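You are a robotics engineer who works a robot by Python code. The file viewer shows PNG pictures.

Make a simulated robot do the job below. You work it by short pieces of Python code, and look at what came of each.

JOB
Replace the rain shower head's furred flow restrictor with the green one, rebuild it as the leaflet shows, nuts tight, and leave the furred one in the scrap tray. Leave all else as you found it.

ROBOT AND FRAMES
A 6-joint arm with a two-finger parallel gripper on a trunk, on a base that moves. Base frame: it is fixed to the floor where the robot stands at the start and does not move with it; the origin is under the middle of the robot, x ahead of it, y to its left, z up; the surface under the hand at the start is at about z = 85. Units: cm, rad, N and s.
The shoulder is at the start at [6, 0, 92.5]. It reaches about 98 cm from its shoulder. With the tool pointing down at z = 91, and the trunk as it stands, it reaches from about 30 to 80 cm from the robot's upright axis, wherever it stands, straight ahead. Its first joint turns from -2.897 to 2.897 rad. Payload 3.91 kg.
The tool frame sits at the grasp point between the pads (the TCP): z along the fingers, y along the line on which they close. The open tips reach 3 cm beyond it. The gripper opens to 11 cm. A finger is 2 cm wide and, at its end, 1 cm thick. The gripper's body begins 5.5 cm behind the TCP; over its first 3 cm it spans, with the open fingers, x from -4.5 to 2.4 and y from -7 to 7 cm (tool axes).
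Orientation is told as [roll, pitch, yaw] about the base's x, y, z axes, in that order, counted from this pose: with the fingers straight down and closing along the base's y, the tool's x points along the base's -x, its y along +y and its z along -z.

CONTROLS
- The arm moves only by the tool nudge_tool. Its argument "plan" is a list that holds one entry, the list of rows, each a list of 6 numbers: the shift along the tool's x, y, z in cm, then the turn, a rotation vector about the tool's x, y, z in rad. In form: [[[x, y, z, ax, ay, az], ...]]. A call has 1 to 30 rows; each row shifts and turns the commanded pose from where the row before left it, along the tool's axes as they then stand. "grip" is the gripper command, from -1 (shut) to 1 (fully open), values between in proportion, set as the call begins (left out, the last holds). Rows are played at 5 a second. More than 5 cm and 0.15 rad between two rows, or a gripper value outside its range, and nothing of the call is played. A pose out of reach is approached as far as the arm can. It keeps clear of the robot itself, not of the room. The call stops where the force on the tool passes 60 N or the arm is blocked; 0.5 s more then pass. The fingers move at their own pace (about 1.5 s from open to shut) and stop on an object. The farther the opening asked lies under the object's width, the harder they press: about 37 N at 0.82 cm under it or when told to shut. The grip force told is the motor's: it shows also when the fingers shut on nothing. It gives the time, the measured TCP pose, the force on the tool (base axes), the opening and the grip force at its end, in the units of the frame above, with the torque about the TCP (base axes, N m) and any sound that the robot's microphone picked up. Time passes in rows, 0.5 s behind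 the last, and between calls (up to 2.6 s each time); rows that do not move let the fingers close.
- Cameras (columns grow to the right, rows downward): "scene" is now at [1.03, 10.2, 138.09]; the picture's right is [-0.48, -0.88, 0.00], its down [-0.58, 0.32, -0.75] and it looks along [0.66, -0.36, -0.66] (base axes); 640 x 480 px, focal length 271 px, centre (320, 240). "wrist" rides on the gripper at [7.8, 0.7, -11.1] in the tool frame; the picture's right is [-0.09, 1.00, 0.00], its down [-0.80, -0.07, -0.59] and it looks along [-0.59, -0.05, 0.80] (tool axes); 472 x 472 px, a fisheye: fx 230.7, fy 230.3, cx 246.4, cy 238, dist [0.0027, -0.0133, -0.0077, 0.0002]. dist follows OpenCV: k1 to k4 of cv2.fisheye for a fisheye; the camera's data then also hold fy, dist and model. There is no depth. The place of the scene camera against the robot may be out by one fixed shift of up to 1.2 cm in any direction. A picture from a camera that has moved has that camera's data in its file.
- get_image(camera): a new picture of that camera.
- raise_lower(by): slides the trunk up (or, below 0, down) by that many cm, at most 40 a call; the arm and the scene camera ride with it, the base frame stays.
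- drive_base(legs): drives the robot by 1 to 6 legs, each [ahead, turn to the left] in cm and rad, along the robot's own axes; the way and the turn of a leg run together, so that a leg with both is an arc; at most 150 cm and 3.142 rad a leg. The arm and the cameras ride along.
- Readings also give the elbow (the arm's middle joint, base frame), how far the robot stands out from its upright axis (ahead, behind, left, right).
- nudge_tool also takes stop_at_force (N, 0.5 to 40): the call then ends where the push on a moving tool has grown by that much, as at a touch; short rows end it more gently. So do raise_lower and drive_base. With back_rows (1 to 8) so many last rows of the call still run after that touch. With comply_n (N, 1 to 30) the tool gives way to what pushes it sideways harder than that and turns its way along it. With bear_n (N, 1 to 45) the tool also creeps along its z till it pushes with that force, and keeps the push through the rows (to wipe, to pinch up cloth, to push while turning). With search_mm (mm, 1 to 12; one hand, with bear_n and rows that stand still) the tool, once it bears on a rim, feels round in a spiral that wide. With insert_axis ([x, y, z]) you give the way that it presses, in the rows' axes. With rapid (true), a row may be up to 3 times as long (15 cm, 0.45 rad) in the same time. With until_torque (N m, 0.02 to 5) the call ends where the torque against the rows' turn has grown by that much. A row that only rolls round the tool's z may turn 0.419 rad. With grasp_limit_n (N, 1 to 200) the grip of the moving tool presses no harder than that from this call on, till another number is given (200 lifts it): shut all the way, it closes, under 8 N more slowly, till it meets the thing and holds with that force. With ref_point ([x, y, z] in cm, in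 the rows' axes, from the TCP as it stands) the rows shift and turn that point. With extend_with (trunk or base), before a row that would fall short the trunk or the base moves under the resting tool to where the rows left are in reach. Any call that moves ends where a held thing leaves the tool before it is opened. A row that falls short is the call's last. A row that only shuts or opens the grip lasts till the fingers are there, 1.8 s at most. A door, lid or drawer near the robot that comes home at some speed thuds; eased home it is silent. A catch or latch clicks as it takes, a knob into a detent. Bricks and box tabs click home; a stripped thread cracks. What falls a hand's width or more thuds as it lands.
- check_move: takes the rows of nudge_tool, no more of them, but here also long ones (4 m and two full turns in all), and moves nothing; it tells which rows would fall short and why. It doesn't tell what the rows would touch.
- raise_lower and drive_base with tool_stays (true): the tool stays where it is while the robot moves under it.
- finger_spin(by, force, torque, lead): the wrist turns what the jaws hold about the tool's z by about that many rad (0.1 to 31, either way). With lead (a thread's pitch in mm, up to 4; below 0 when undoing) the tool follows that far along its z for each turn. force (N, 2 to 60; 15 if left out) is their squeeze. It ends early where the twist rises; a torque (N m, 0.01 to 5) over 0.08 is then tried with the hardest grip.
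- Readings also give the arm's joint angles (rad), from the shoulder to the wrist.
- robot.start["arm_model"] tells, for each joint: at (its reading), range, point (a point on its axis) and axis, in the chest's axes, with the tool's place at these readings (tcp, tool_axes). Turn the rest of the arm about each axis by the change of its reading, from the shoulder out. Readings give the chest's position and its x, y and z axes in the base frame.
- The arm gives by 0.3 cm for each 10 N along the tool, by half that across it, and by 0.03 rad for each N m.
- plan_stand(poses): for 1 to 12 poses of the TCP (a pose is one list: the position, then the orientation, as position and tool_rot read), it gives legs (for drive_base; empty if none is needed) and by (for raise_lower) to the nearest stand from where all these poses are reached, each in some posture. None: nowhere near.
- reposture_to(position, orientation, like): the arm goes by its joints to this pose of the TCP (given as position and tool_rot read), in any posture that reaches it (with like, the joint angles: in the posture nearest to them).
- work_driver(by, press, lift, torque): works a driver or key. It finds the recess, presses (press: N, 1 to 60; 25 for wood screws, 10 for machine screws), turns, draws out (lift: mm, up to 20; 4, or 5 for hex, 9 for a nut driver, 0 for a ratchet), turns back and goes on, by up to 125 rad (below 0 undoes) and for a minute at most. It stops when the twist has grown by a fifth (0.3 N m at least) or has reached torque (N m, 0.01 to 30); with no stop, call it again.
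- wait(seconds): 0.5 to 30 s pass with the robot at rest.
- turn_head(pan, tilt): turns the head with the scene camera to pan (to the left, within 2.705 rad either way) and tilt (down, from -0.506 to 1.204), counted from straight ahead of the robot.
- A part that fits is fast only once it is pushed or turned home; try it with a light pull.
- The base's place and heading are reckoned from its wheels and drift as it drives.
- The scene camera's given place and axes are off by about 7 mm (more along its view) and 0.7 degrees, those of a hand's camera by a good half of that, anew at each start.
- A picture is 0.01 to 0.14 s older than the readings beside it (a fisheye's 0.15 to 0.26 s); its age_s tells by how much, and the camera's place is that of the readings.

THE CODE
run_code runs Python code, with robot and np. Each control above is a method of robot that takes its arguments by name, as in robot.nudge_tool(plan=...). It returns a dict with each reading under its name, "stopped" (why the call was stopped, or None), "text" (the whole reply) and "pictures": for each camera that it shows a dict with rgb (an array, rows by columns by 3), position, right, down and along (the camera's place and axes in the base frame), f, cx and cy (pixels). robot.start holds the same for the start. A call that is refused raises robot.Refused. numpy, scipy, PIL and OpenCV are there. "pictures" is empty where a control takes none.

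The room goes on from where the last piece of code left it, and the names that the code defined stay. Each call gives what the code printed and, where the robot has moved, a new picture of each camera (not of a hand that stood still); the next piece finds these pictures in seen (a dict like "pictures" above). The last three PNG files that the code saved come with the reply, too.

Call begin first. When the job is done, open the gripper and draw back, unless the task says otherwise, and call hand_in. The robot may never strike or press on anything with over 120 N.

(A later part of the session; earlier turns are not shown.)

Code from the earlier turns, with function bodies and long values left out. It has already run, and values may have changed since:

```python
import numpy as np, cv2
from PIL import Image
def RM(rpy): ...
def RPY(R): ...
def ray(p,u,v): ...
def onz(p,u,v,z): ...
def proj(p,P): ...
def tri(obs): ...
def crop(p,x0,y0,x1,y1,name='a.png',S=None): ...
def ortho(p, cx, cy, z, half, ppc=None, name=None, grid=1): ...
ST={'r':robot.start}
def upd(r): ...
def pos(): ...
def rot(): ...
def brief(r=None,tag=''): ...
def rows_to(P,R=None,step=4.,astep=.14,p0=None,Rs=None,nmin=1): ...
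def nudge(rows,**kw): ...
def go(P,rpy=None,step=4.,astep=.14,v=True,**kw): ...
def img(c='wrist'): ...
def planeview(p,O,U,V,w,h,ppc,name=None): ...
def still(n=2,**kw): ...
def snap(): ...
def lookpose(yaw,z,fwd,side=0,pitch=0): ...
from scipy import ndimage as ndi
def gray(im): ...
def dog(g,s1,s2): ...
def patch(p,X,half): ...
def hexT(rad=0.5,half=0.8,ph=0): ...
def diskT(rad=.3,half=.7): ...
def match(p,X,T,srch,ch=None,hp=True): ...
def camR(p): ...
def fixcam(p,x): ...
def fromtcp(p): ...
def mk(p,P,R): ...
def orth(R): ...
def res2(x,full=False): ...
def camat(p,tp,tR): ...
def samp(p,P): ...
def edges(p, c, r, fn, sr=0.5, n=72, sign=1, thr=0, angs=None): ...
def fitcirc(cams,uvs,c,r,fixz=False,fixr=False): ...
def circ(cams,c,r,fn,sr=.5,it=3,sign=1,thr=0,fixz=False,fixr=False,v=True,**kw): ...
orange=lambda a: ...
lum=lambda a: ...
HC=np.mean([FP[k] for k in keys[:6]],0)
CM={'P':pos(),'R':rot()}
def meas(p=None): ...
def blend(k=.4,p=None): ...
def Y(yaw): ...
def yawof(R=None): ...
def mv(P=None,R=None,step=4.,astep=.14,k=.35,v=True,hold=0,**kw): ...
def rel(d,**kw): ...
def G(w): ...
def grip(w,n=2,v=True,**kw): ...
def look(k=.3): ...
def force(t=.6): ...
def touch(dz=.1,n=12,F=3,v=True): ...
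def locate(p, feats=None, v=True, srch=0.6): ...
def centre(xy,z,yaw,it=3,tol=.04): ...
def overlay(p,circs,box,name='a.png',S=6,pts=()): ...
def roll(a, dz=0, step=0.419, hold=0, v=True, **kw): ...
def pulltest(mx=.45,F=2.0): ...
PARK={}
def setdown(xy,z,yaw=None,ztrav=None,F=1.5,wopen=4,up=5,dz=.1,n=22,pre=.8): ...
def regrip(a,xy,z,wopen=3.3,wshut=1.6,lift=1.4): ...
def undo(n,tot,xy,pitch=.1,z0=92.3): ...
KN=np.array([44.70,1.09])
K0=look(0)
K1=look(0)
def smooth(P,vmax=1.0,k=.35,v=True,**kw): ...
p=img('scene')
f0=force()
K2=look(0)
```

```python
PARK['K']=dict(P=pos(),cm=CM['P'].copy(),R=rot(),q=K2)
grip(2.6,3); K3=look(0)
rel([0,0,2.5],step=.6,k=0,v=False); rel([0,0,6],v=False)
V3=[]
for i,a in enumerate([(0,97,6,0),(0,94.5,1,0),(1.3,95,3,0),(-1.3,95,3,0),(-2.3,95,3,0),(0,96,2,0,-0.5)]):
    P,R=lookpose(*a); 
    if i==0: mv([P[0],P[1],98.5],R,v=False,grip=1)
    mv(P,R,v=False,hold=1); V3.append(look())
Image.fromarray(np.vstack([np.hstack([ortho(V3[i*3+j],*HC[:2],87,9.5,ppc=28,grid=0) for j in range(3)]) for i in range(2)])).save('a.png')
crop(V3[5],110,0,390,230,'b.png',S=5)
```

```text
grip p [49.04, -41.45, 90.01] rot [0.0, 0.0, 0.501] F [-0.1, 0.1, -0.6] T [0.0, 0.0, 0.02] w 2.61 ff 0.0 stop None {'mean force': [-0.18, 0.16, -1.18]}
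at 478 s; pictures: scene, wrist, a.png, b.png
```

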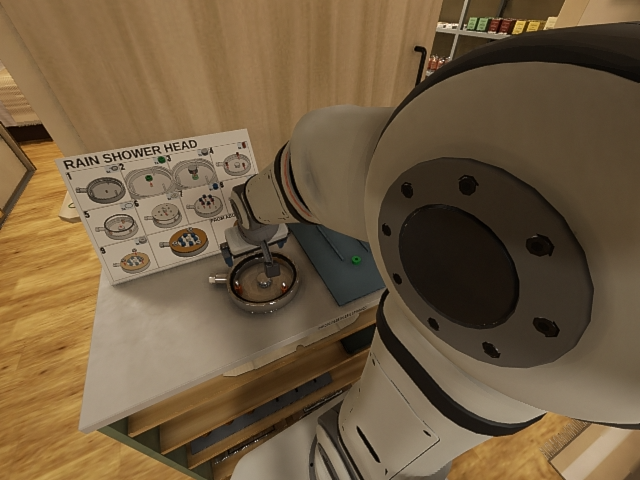

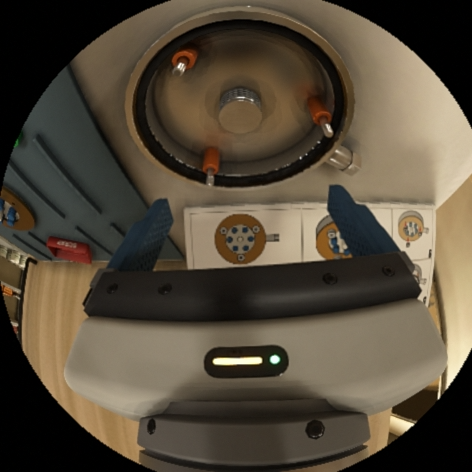

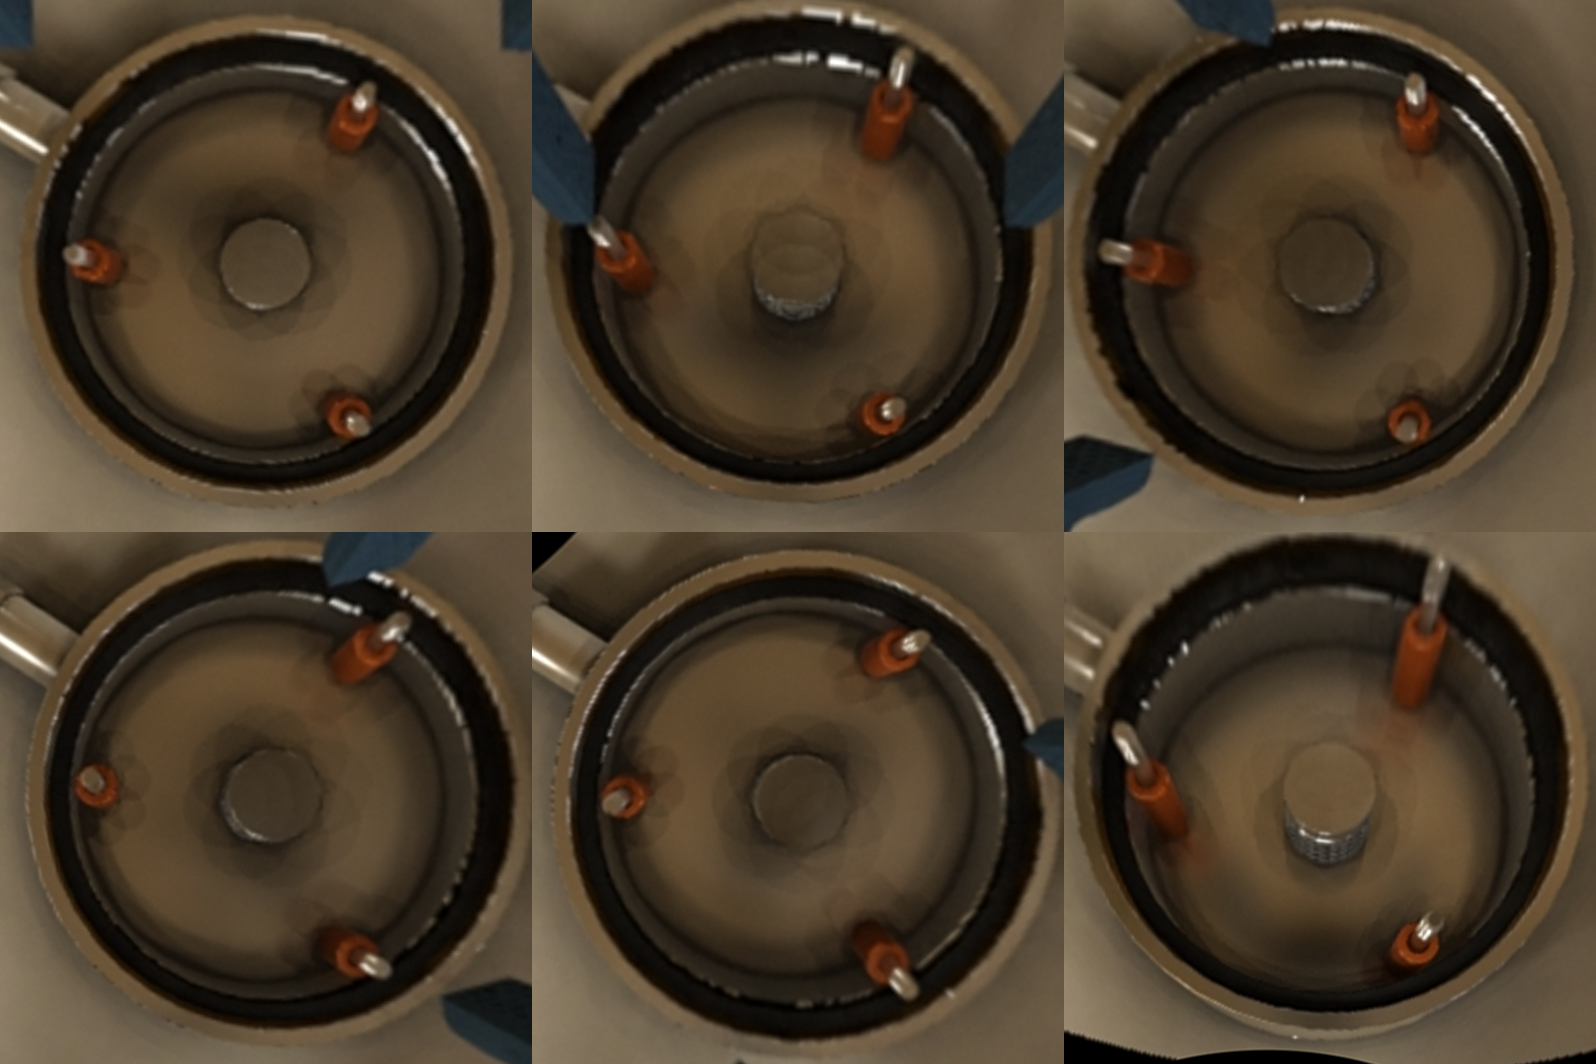

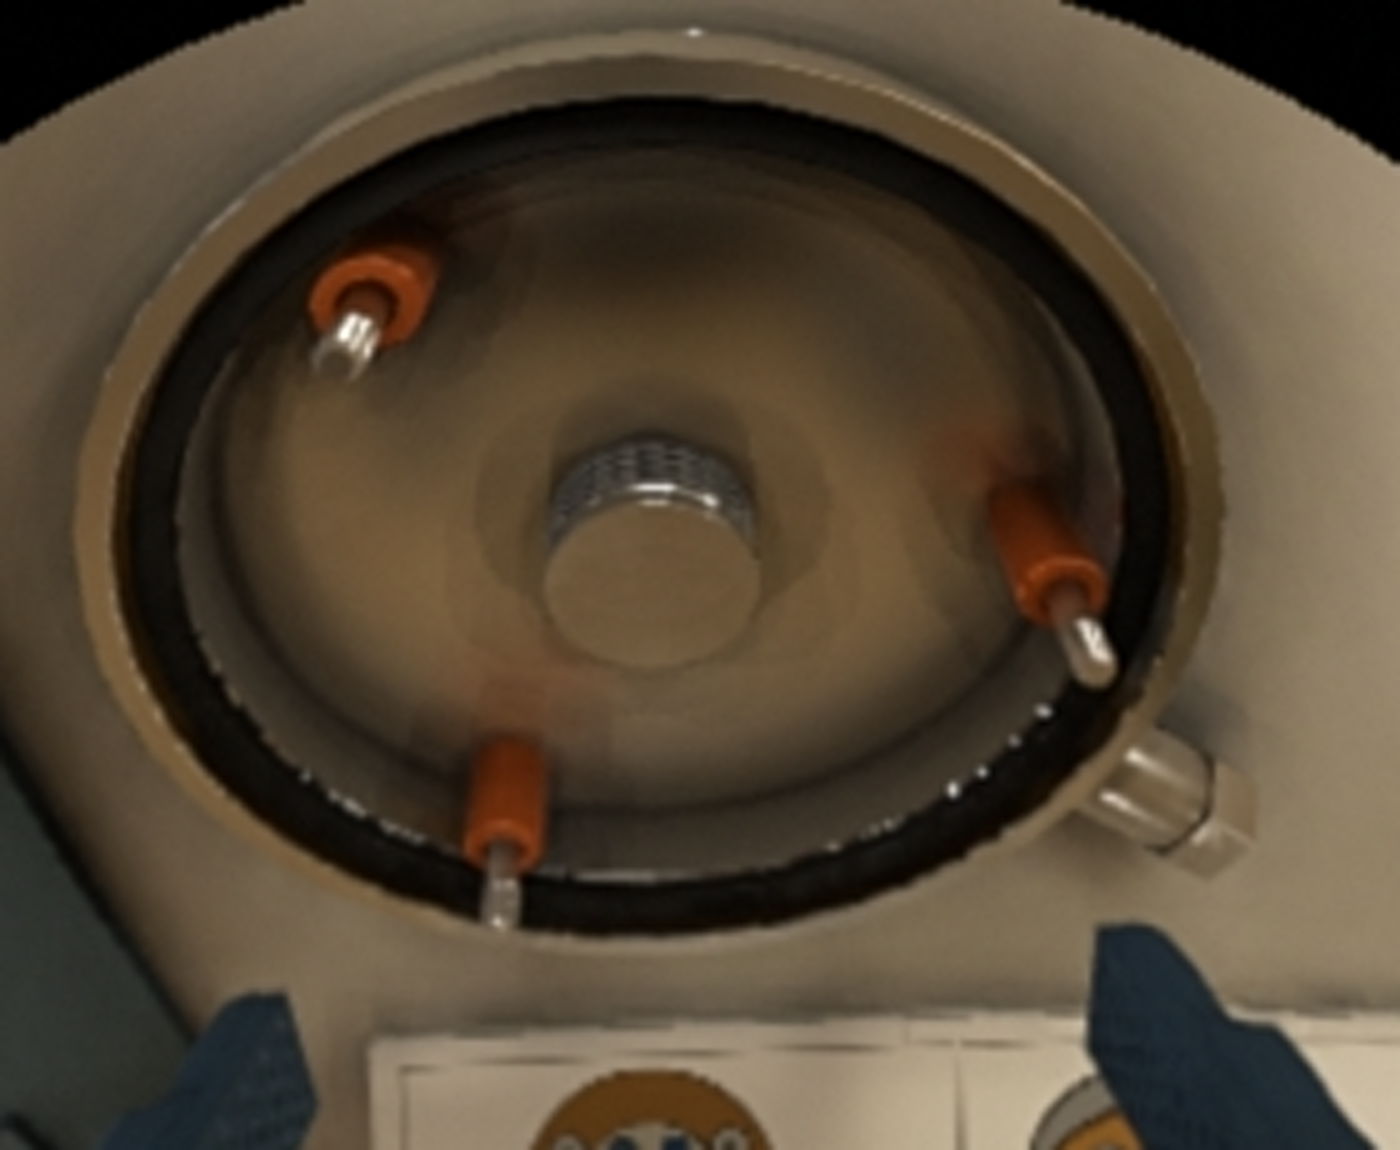

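```python
loglum=lambda a:np.log(a.mean(-1)+15)
x=circ(V3,[*HC[:2],88.5],7.9,loglum,sr=.35,sign=-1,thr=.01)
RIM=x.copy()
for p in V3: circ([p],RIM[:3],RIM[3],loglum,sr=.35,sign=-1,thr=.01,fixr=True)
def locH(p,v=True):
    x=circ([p],RIM[:3],RIM[3],loglum,sr=.35,sign=-1,thr=.01,fixr=True,v=False)
    d=np.array([*HC[:2],RIM[2]])-x[:3]; d[2]*=.7
    q=camat(p,p['tp']+d,p['tR'])
    if v: print('locH d',d.round(3),'tp',q['tp'].round(2))
    return q
V3=[locH(p) for p in V3]
x=circ(V3,[*HC[:2],87.0],1.6,lum,sr=.25,sign=0)
ims=[]
for i in (0,2,3,5):
    u,v=proj(V3[i],[*HC[:2],86.5]).astype(int)
    ims.append(overlay(V3[i],[(x[:3],x[3]),([*x[:2],85.3],x[3])],(u-40,v-40,u+40,v+40),name=None,S=8))
Image.fromarray(np.vstack([np.hstack(ims[:2]),np.hstack(ims[2:])])).save('a.png')
```

```text
[44.648  1.119 88.325  7.77 ] err 0.051 415
[44.736  1.155 87.895  7.77 ] err 0.028 72
[44.754  1.142 88.291  7.77 ] err 0.031 65
[44.641  1.129 88.36   7.77 ] err 0.015 71
[44.736  0.977 88.304  7.77 ] err 0.012 71
[44.672  1.081 88.365  7.77 ] err 0.025 71
[44.608  1.145 88.255  7.77 ] err 0.025 71
locH d [-0.032 -0.061  0.301] tp [50.17  1.21 97.29]
locH d [-0.05  -0.048  0.024] tp [45.    1.13 94.5 ]
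locH d [ 0.063 -0.035 -0.025] tp [44.82  4.03 94.96]
locH d [-0.031  0.117  0.014] tp [44.7  -1.67 95.03]
locH d [ 0.032  0.013 -0.028] tp [42.01 -0.96 94.97]
locH d [ 0.096 -0.051  0.049] tp [46.1   1.16 96.03]
[44.717  1.094 87.563  1.598] err 0.026 432
at 478 s; pictures: a.png
```

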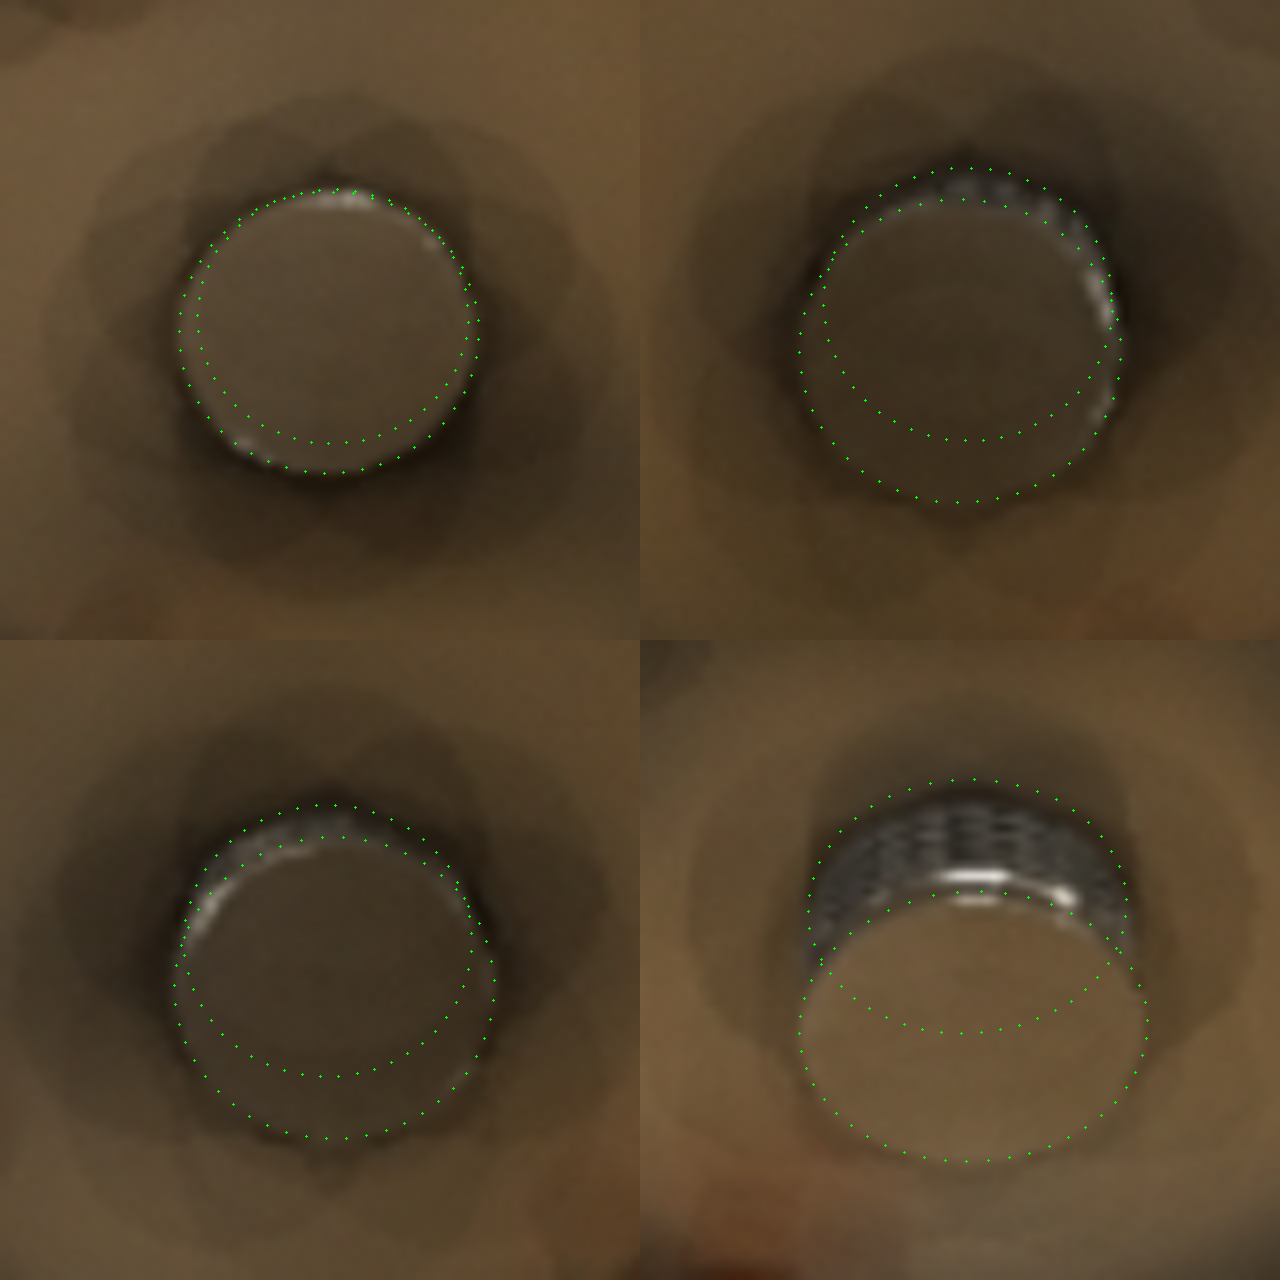

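```python
def centreH(xy,z,yaw,it=3,tol=.06):
    mv([*xy,z],yaw,hold=1,v=False)
    for i in range(it):
        q=locH(look(0)); e=np.array(xy)-q['tp'][:2]
        if np.abs(e).max()<tol: break
        rel([*e*.8,0],k=0,v=False,hold=1)
    return q
mv([*KN,96],0,v=False,grip=G(4.4))
q=centreH(KN,91.6,0)
rel([0,0,89.5-pos()[2]],k=0,step=.7,hold=1); print(force()); q=locH(look(0))
r=grip(0,8,grasp_limit_n=12); print(force()); C0=locH(look(0)); C0pos=pos()
for i in range(5):
    rel([0,0,.15 if i<3 else .5],k=0,v=False); f=force(); print(CM['P'].round(2),pos(),f,ST['r']['torque'])
    if f[2]<-6: break
else: rel([0,0,4],step=1)
C1=look(0); crop(C1,110,40,390,280,'a.png',S=4)
```

```text
locH d [ 0.028 -0.027  0.508] tp [44.77  1.03 92.05]
locH d [ 0.149 -0.045  0.052] tp [44.78  1.04 91.57]
locH d [ 0.121 -0.042 -0.07 ] tp [44.68  1.09 91.59]
 p [44.54, 1.19, 89.41] rot [0.002, 0.002, -0.001] F [-0.4, 1.1, -0.3] T [-0.02, -0.02, -0.01] w 4.43 ff 0.0 stop None {}
[ 0.58 -0.18 -0.29]
locH d [ 0.154 -0.013 -0.048] tp [44.64  1.14 89.44]
grip p [44.56, 1.19, 89.41] rot [0.002, 0.002, -0.001] F [-0.8, -0.2, 0.3] T [-0.01, -0.02, -0.01] w 3.14 ff 10.2 stop None {'mean force': [0.07, -0.05, -0.16]}
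[-0.38  0.1   0.09]
locH d [ 0.156 -0.011 -0.04 ] tp [44.68  1.15 89.4 ]
[44.61  1.19 89.59] [44.51  1.17 89.64] [ 0.09 -0.04 -0.45] [0.04, 0.0, 0.01]
[44.61  1.19 89.74] [44.57  1.16 89.74] [0.16 0.05 0.02] [0.03, -0.02, 0.02]
[44.61  1.19 89.89] [44.59  1.28 89.9 ] [ 0.41  0.22 -0.08] [-0.03, -0.02, 0.03]
[44.61  1.19 90.39] [44.56  1.18 90.47] [-0.16  0.14 -0.36] [0.03, -0.01, -0.02]
[44.61  1.19 90.89] [44.57  1.2  90.87] [-0.4   0.12 -0.19] [0.0, 0.02, 0.03]
 p [44.48, 1.33, 94.97] rot [0.002, 0.002, -0.001] F [0.2, 0.4, -0.7] T [0.01, -0.01, 0.0] w 3.14 ff 10.4 stop None {}
at 493 s; pictures: scene, wrist, a.png
```

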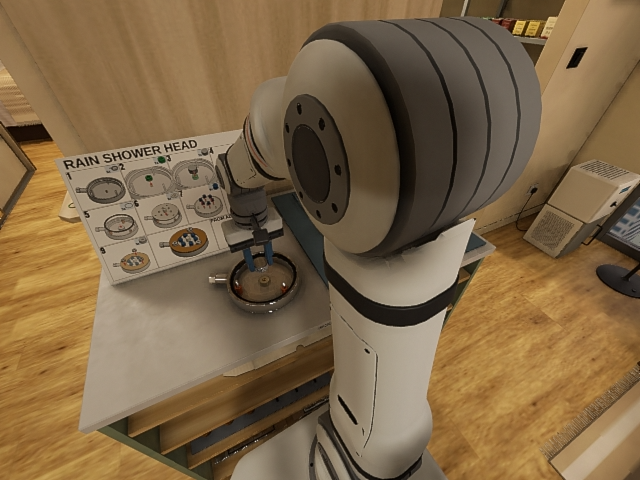

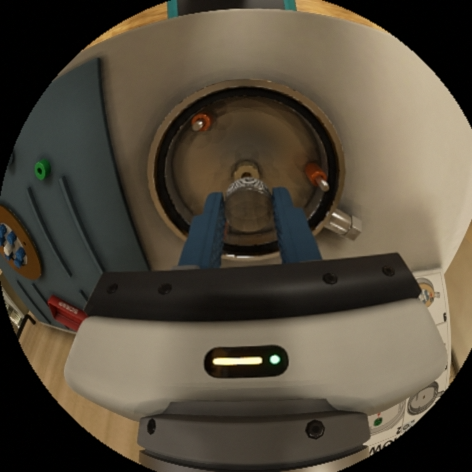

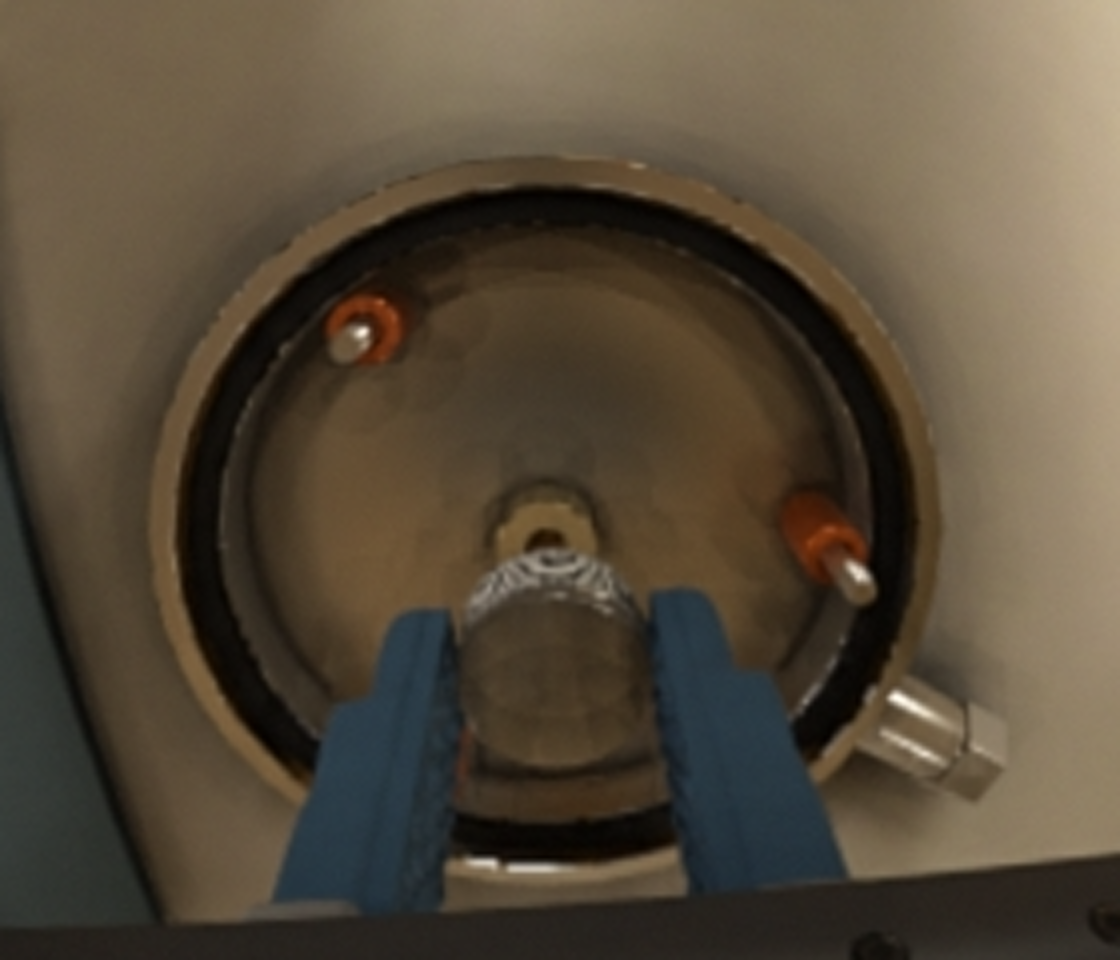

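```python
rel([0,0,2],v=False)
PARK['cap']=setdown([34,-16.5],89.5,0,wopen=4.4,up=6,F=1.2)
mv([40,-21,96],0,v=False,grip=1)
GV=[]
G0=np.array([39.2,-22,0])
for yaw,z,fw in [(0,93,6),(0,93,1),(1.3,93,2),(-1.3,93,2)]:
    P=G0+[fw*np.cos(yaw),fw*np.sin(yaw),z]; mv(P,yaw,v=False,hold=1); GV.append(look())
mv([42,-10,97],0,v=False)
V4=[]
for i,a in enumerate([(0,94.5,7.5,0),(0,94.5,1,0),(1.3,95,3,0),(-1.3,95,3,0),(0,96,2,0,-0.5)]):
    P,R=lookpose(*a); mv(P,R,v=False,hold=1); V4.append(locH(look()))
def tile(ps,X,hw=28,S=7,circs=(),name='a.png',nc=4):
    ims=[]
    for p in ps:
        u,v=proj(p,X).astype(int); ims.append(overlay(p,circs,(u-hw,max(v-hw,0),u+hw,max(v-hw,0)+2*hw),name=None,S=S))
    while len(ims)%nc: ims.append(ims[0]*0)
    im=np.vstack([np.hstack(ims[i:i+nc]) for i in range(0,len(ims),nc)])
    if name: Image.fromarray(im).save(name)
    return im
Image.fromarray(np.vstack([tile(GV,[39.2,-22,86.5],name=None),tile(V4,[*KN,86.3],name=None)])).save('a.png')
```

```text
touch {'P': array([ 33.97, -16.51,  89.55]), 'cm': array([ 33.9895, -16.5315,  89.5175]), 'yaw': np.float64(-0.0008730847995394631), 'w': 3.14} [ 0.02 -0.21 -0.42] [0.25 0.28 2.87]
 p [33.94, -16.61, 95.58] rot [0.002, 0.001, -0.001] F [-1.0, -0.4, -0.4] T [0.03, -0.01, 0.02] w 4.43 ff 0.0 stop None {}
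locH d [ 0.064 -0.133 -0.12 ] tp [51.46  1.05 94.39]
locH d [ 0.146 -0.038  0.033] tp [45.05  1.21 94.51]
locH d [ 0.106 -0.037  0.007] tp [45.04  4.09 94.98]
locH d [-0.046  0.048  0.054] tp [44.76 -1.67 94.95]
locH d [ 0.096 -0.079  0.031] tp [46.12  1.16 96.1 ]
at 533 s; pictures: scene, wrist, a.png
```

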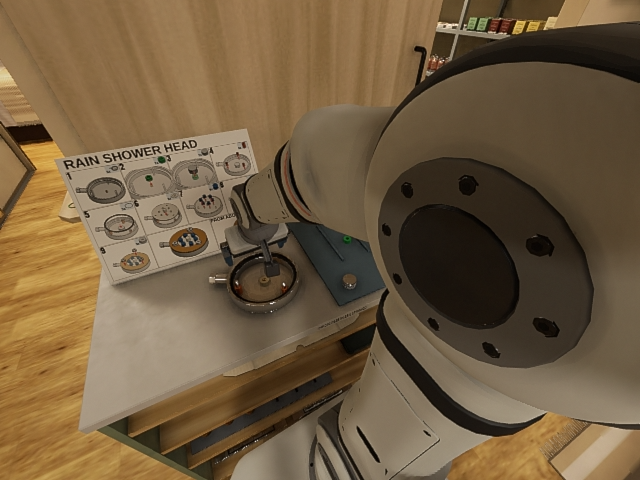

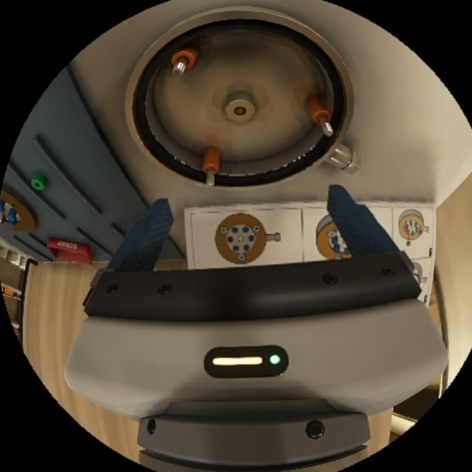

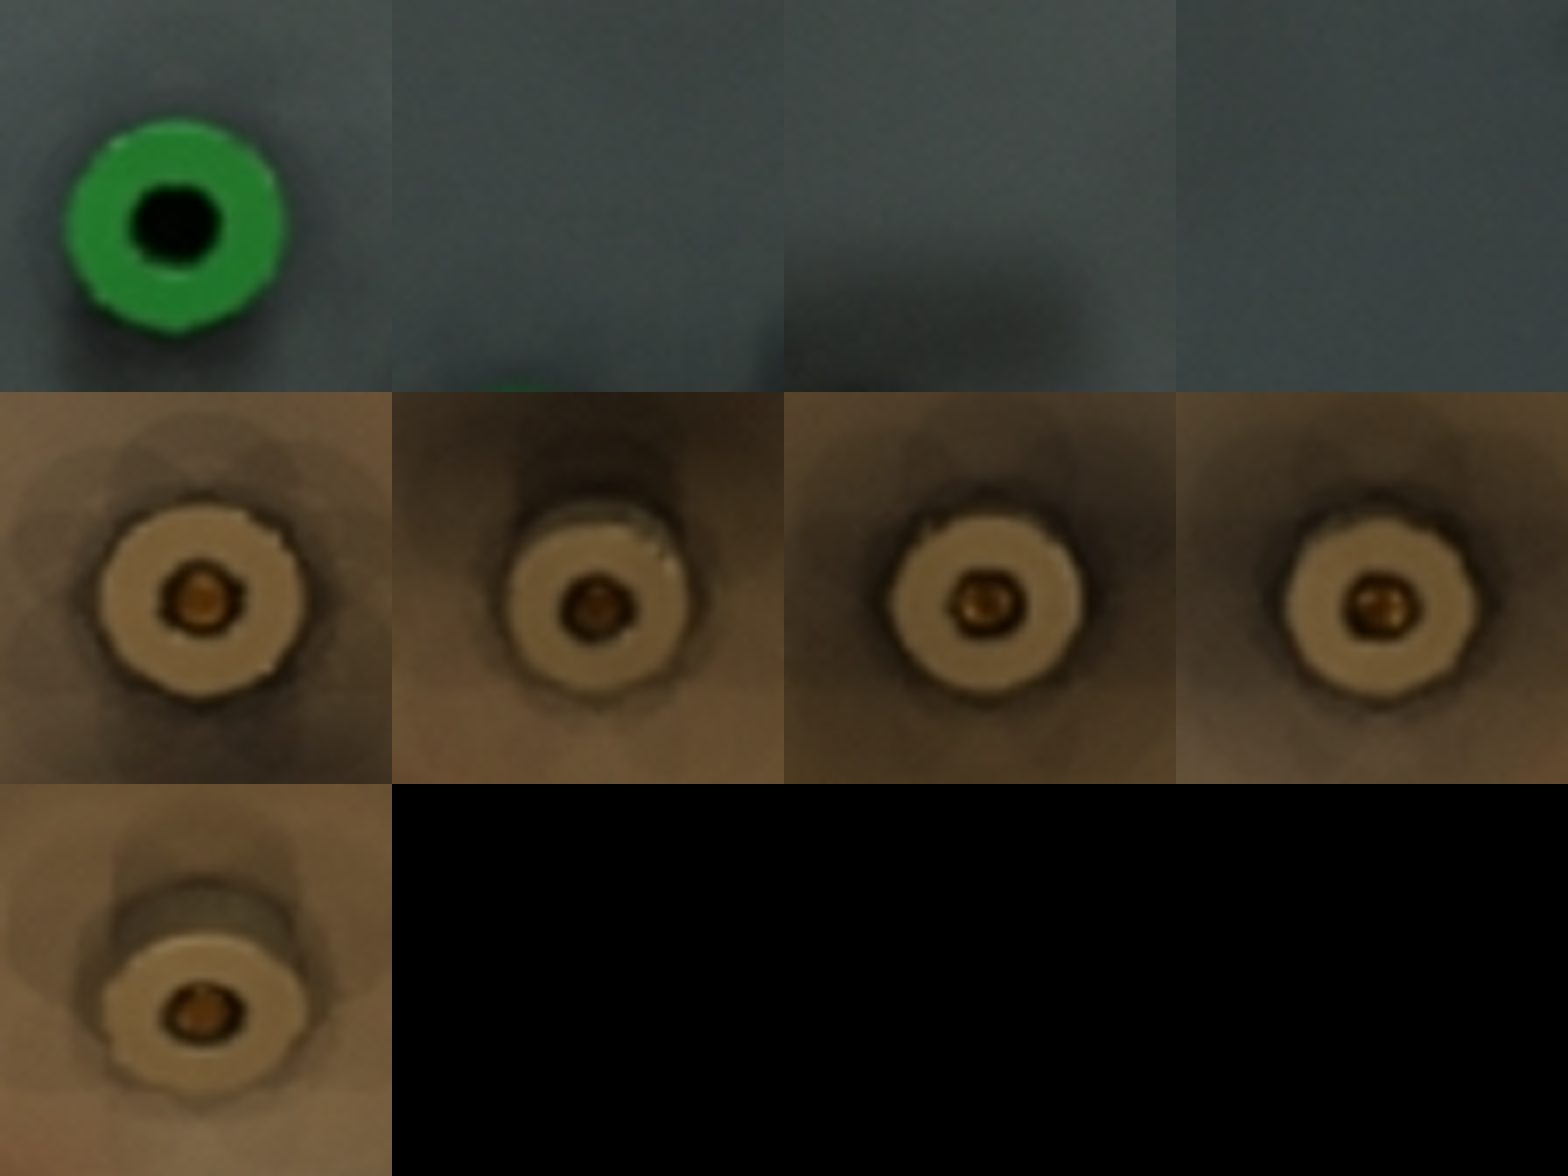

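```python
Image.fromarray(np.vstack([np.hstack([cv2.resize(GV[i*2+j]['rgb'][:300],None,fx=1.6,fy=1.6,interpolation=cv2.INTER_CUBIC) for j in range(2)]) for i in range(2)])).save('a.png')
for p in GV: print(p['tp'].round(2),RPY(p['tR']).round(3),p['age_s'])
p=img('scene'); crop(p,280,170,400,320,'b.png',S=7)
```

```text
[ 45.13 -22.06  93.  ] [-0.002  0.002 -0.002] 0.226
[ 40.25 -21.93  93.17] [-0.002  0.001 -0.001] 0.198
[ 39.71 -20.06  92.98] [-1.000e-03  5.000e-03  1.307e+00] 0.204
[ 39.7  -23.96  93.01] [ 2.000e-03 -1.000e-03 -1.301e+00] 0.197
at 533 s; pictures: a.png, b.png
```

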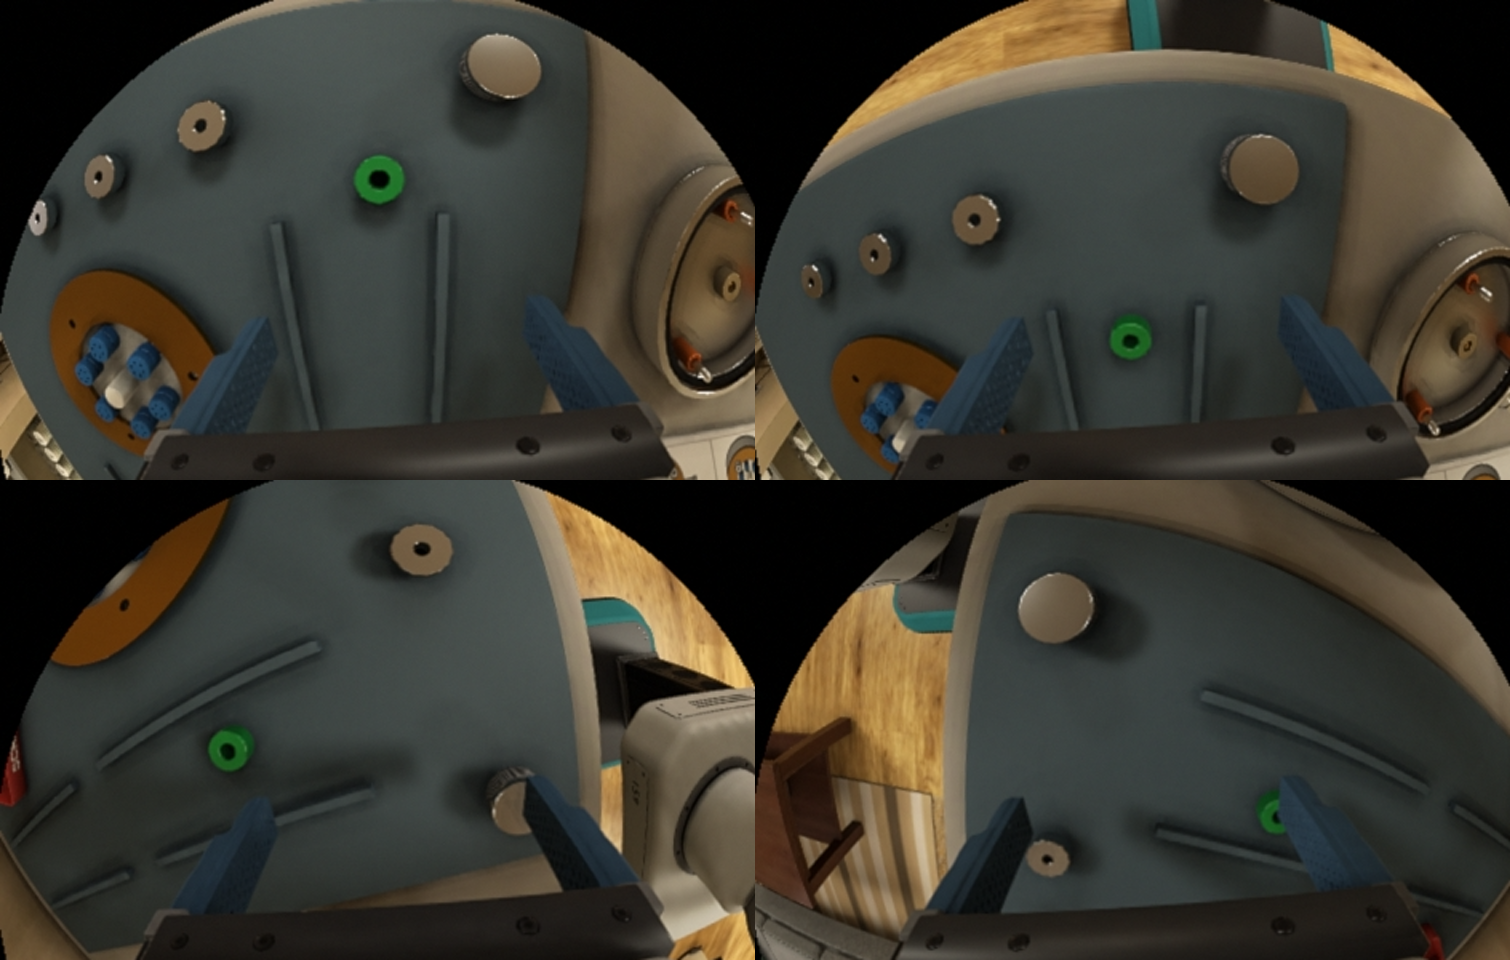

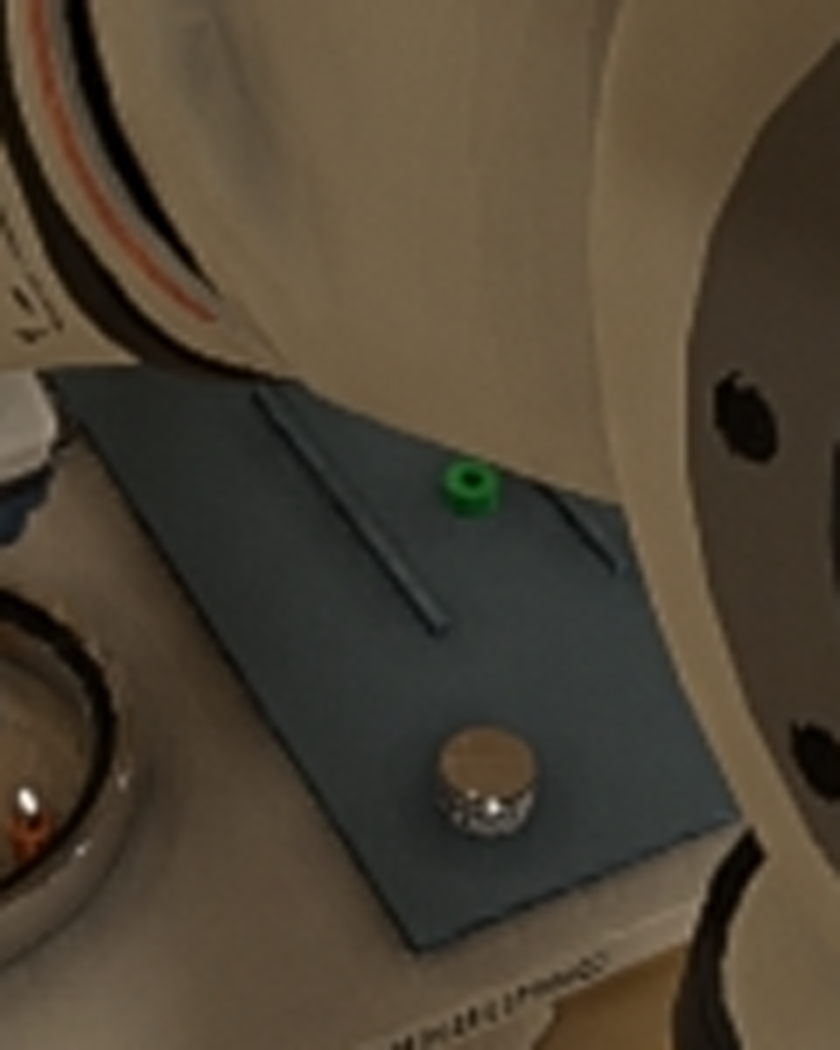

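```python
green=lambda a:(a[...,1]-.5*a[...,0]-.5*a[...,2])/(a.sum(-1)+20)*100
def blob(p,X,fn,thr,half=3):
    im=ortho(p,X[0],X[1],X[2],half,ppc=30,grid=0).astype(np.float32); m=fn(im)>thr
    l,n=ndi.label(m); k=np.argmax(ndi.sum(m,l,range(1,n+1)))+1; m=ndi.binary_fill_holes(l==k); i,j=ndi.center_of_mass(m)
    return np.array([X[0]+half-(i+.5)/30,X[1]+half-(j+.5)/30,X[2]]),np.sqrt(m.sum()/np.pi)/30
for p in GV[:3]: print(blob(p,[44,-23,86.3],green,12,half=8))
x=circ(V4,[*KN,86.7],.45,lum,sr=.2,sign=-1); FURH=x
x=circ(V4[:1]+V4[2:4],[*KN,FURH[2]],1.1,lum,sr=.2,sign=1,fixz=True)
tile(V4,[*KN,86.3],circs=[(FURH[:3],FURH[3]),(x[:3],x[3]),([*x[:2],85.5],x[3])],name='a.png',nc=3)
mv([48,-10,100],0,v=False); mv([52,-24,97],0,v=False,hold=1); g1=look(); print(blob(g1,[47,-23,86.3],green,12,half=6))
mv([66,-37,100],0,v=False,hold=1); T1=look(); mv([71,-37,99],0,hold=1); T2=look()
Image.fromarray(np.hstack([ortho(T1,68,-37.5,88,9,ppc=40),ortho(T2,68,-37.5,88,9,ppc=40)])).save('b.png')
```

```text
(array([ 39.45750744, -22.33444497,  86.3       ]), np.float64(1.2271753906026006))
(array([ 43.1041372 , -23.33203077,  86.3       ]), np.float64(1.3786456028176879))
(array([ 47.33494056, -24.58948933,  86.3       ]), np.float64(1.3942067176817845))
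[44.697  1.092 86.831  0.459] err 0.01 360
[44.701  1.085 86.843  1.082] err 0.011 216
(array([ 47.30216867, -24.72175832,  86.3       ]), np.float64(1.250160606147231))
 p [68.19, -37.01, 99.38] rot [-0.004, 0.0, -0.005] F [1.1, 0.6, -0.7] T [0.02, -0.01, -0.01] w 10.94 ff 0.1 stop None {}
at 539 s; pictures: scene, wrist, a.png, b.png
```

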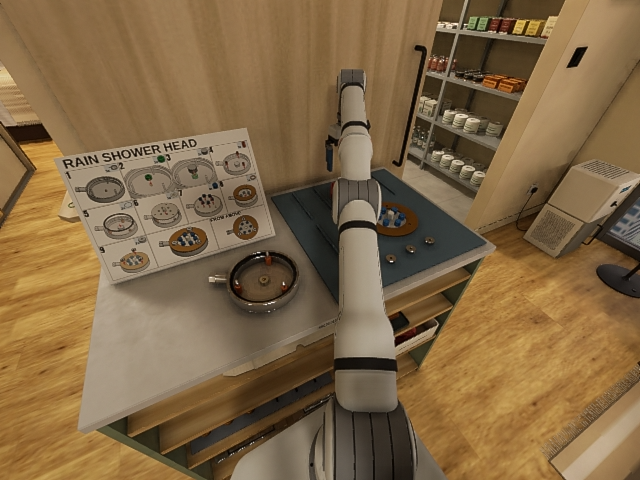

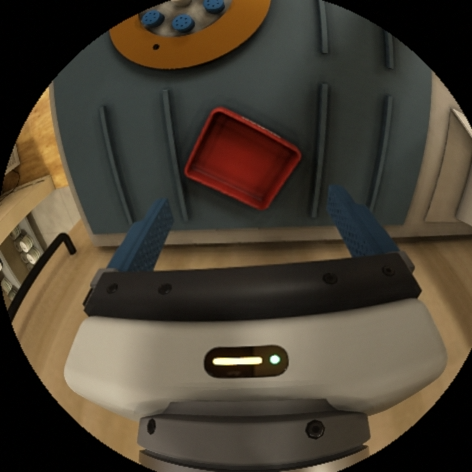

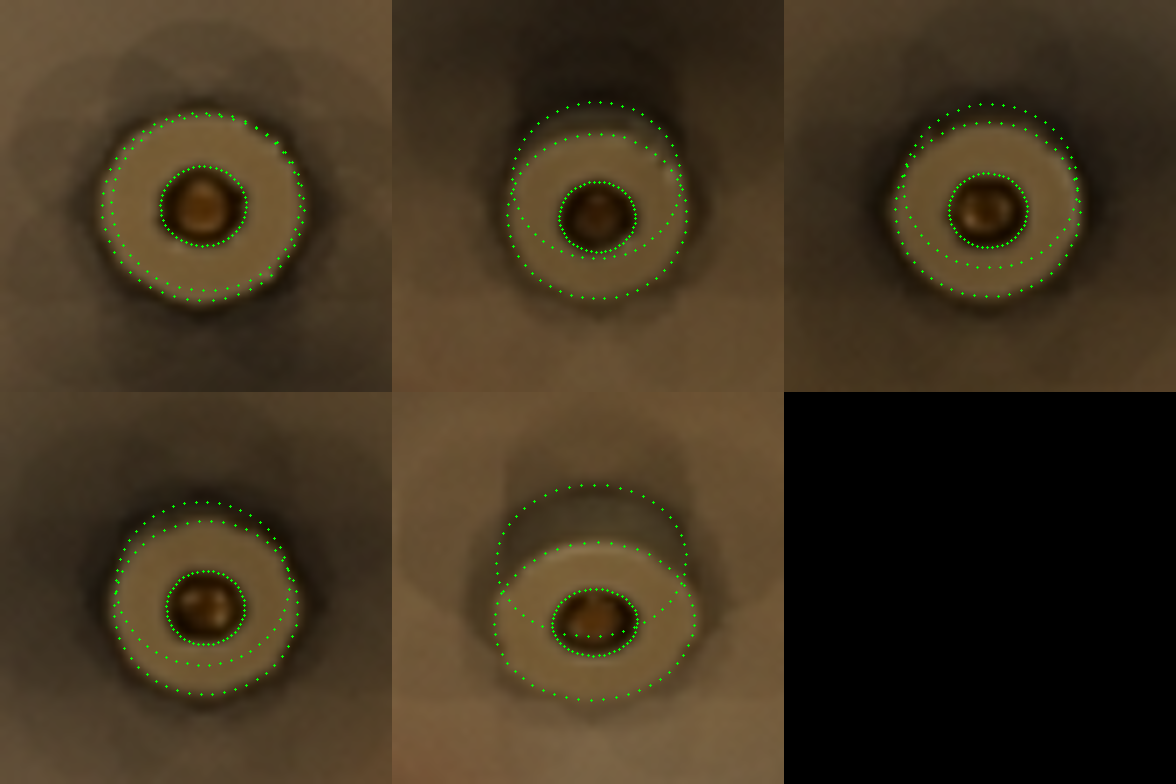

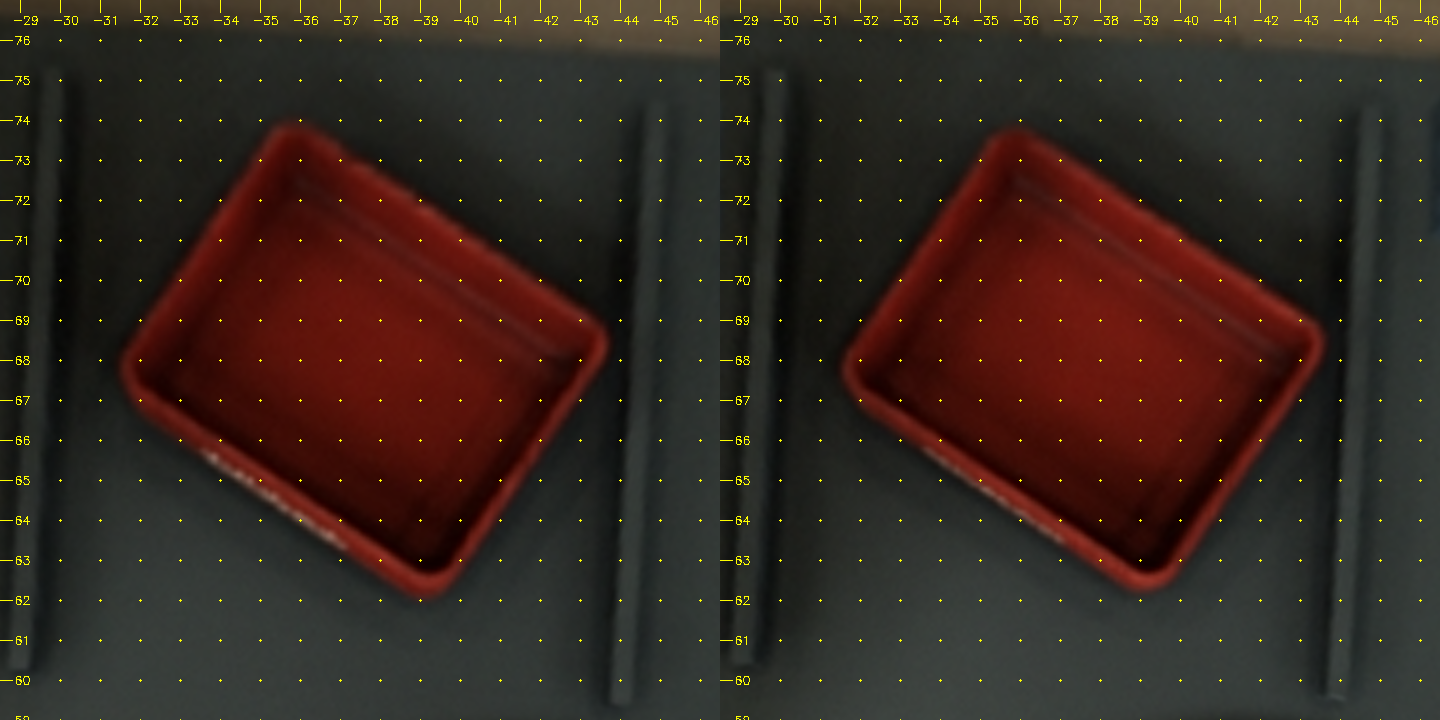

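```python
blend(1); mv([60,-30,99],0,k=.8); mv([48,-10,98],0,k=.6)
u,v=proj(V4[4],[64.5,-35.3,87]).astype(int)
Image.fromarray(cv2.resize(g1['rgb'][140:260,100:240][::-1,::-1],None,fx=7,fy=7,interpolation=cv2.INTER_CUBIC)).save('b.png')
mv([*KN,96],0,v=False,grip=G(3.4))
q=centreH(KN,91.2,0)
rel([0,0,89.1-pos()[2]],k=0,step=.7,hold=1); print(force()); q=locH(look(0))
r=grip(0,8,grasp_limit_n=15); print(force()); R0l=locH(look(0)); R0pos=pos(); R0cm=CM['P'].copy()
for i in range(7):
    rel([0,0,.15 if i<4 else .4],k=0,v=False); f=force(); print(CM['P'].round(2),pos(),f,ST['r']['torque'])
    if f[2]<-6: break
else: rel([0,0,4],step=1)
R1=look(0); crop(R1,150,100,350,260,'a.png',S=6)
```

```text
p [59.94, -30.03, 99.1] rot [0.004, -0.001, 0.004] F [0.7, 0.2, -0.1] T [-0.06, 0.01, -0.02] w 10.94 ff 0.1 stop None {}
 p [48.12, -10.15, 98.16] rot [0.001, -0.003, 0.005] F [-0.5, 0.7, 0.3] T [0.02, 0.03, -0.02] w 10.94 ff 0.1 stop None {}
locH d [ 0.097 -0.06  -0.065] tp [44.65  1.05 91.14]
 p [44.53, 1.23, 89.02] rot [0.002, 0.003, 0.001] F [0.4, -0.1, -0.4] T [-0.02, -0.03, 0.02] w 5.26 ff 0.1 stop None {}
[ 0.36 -0.46 -0.09]
locH d [ 0.033 -0.071 -0.014] tp [44.68  1.08 89.03]
grip p [44.73, 1.22, 89.06] rot [0.002, 0.003, 0.001] F [-0.9, -0.2, 0.8] T [0.0, 0.01, 0.0] w 2.04 ff 13.8 stop None {'mean force': [0.01, 0.0, 0.61]}
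[ 0.24 -0.02  0.39]
locH d [ 0.02  -0.077  0.026] tp [44.71  1.08 89.1 ]
[44.64  1.09 89.23] [44.7   1.19 89.16] [-0.15 -0.09  0.13] [-0.04, -0.01, 0.01]
[44.64  1.09 89.38] [44.64  1.16 89.46] [ 0.38 -0.01  0.01] [0.01, -0.03, 0.03]
[44.64  1.09 89.53] [44.55  1.09 89.56] [ 0.34 -0.28  0.31] [-0.02, -0.02, 0.0]
[44.64  1.09 89.68] [44.59  1.14 89.69] [0.29 0.28 0.28] [0.01, 0.05, -0.01]
[44.64  1.09 90.08] [44.62  1.18 90.07] [ 0.02  0.   -0.31] [0.01, 0.01, 0.01]
[44.64  1.09 90.48] [44.56  1.08 90.31] [ 0.05 -0.12  0.15] [0.0, 0.0, 0.02]
[44.64  1.09 90.88] [44.54  1.21 90.85] [-0.1  -0.26 -0.26] [0.02, 0.04, 0.0]
 p [44.51, 1.08, 94.91] rot [0.002, 0.003, 0.001] F [-0.7, -0.5, 0.0] T [0.02, 0.01, 0.03] w 2.04 ff 14.4 stop None {}
at 559 s; pictures: scene, wrist, b.png, a.png
```

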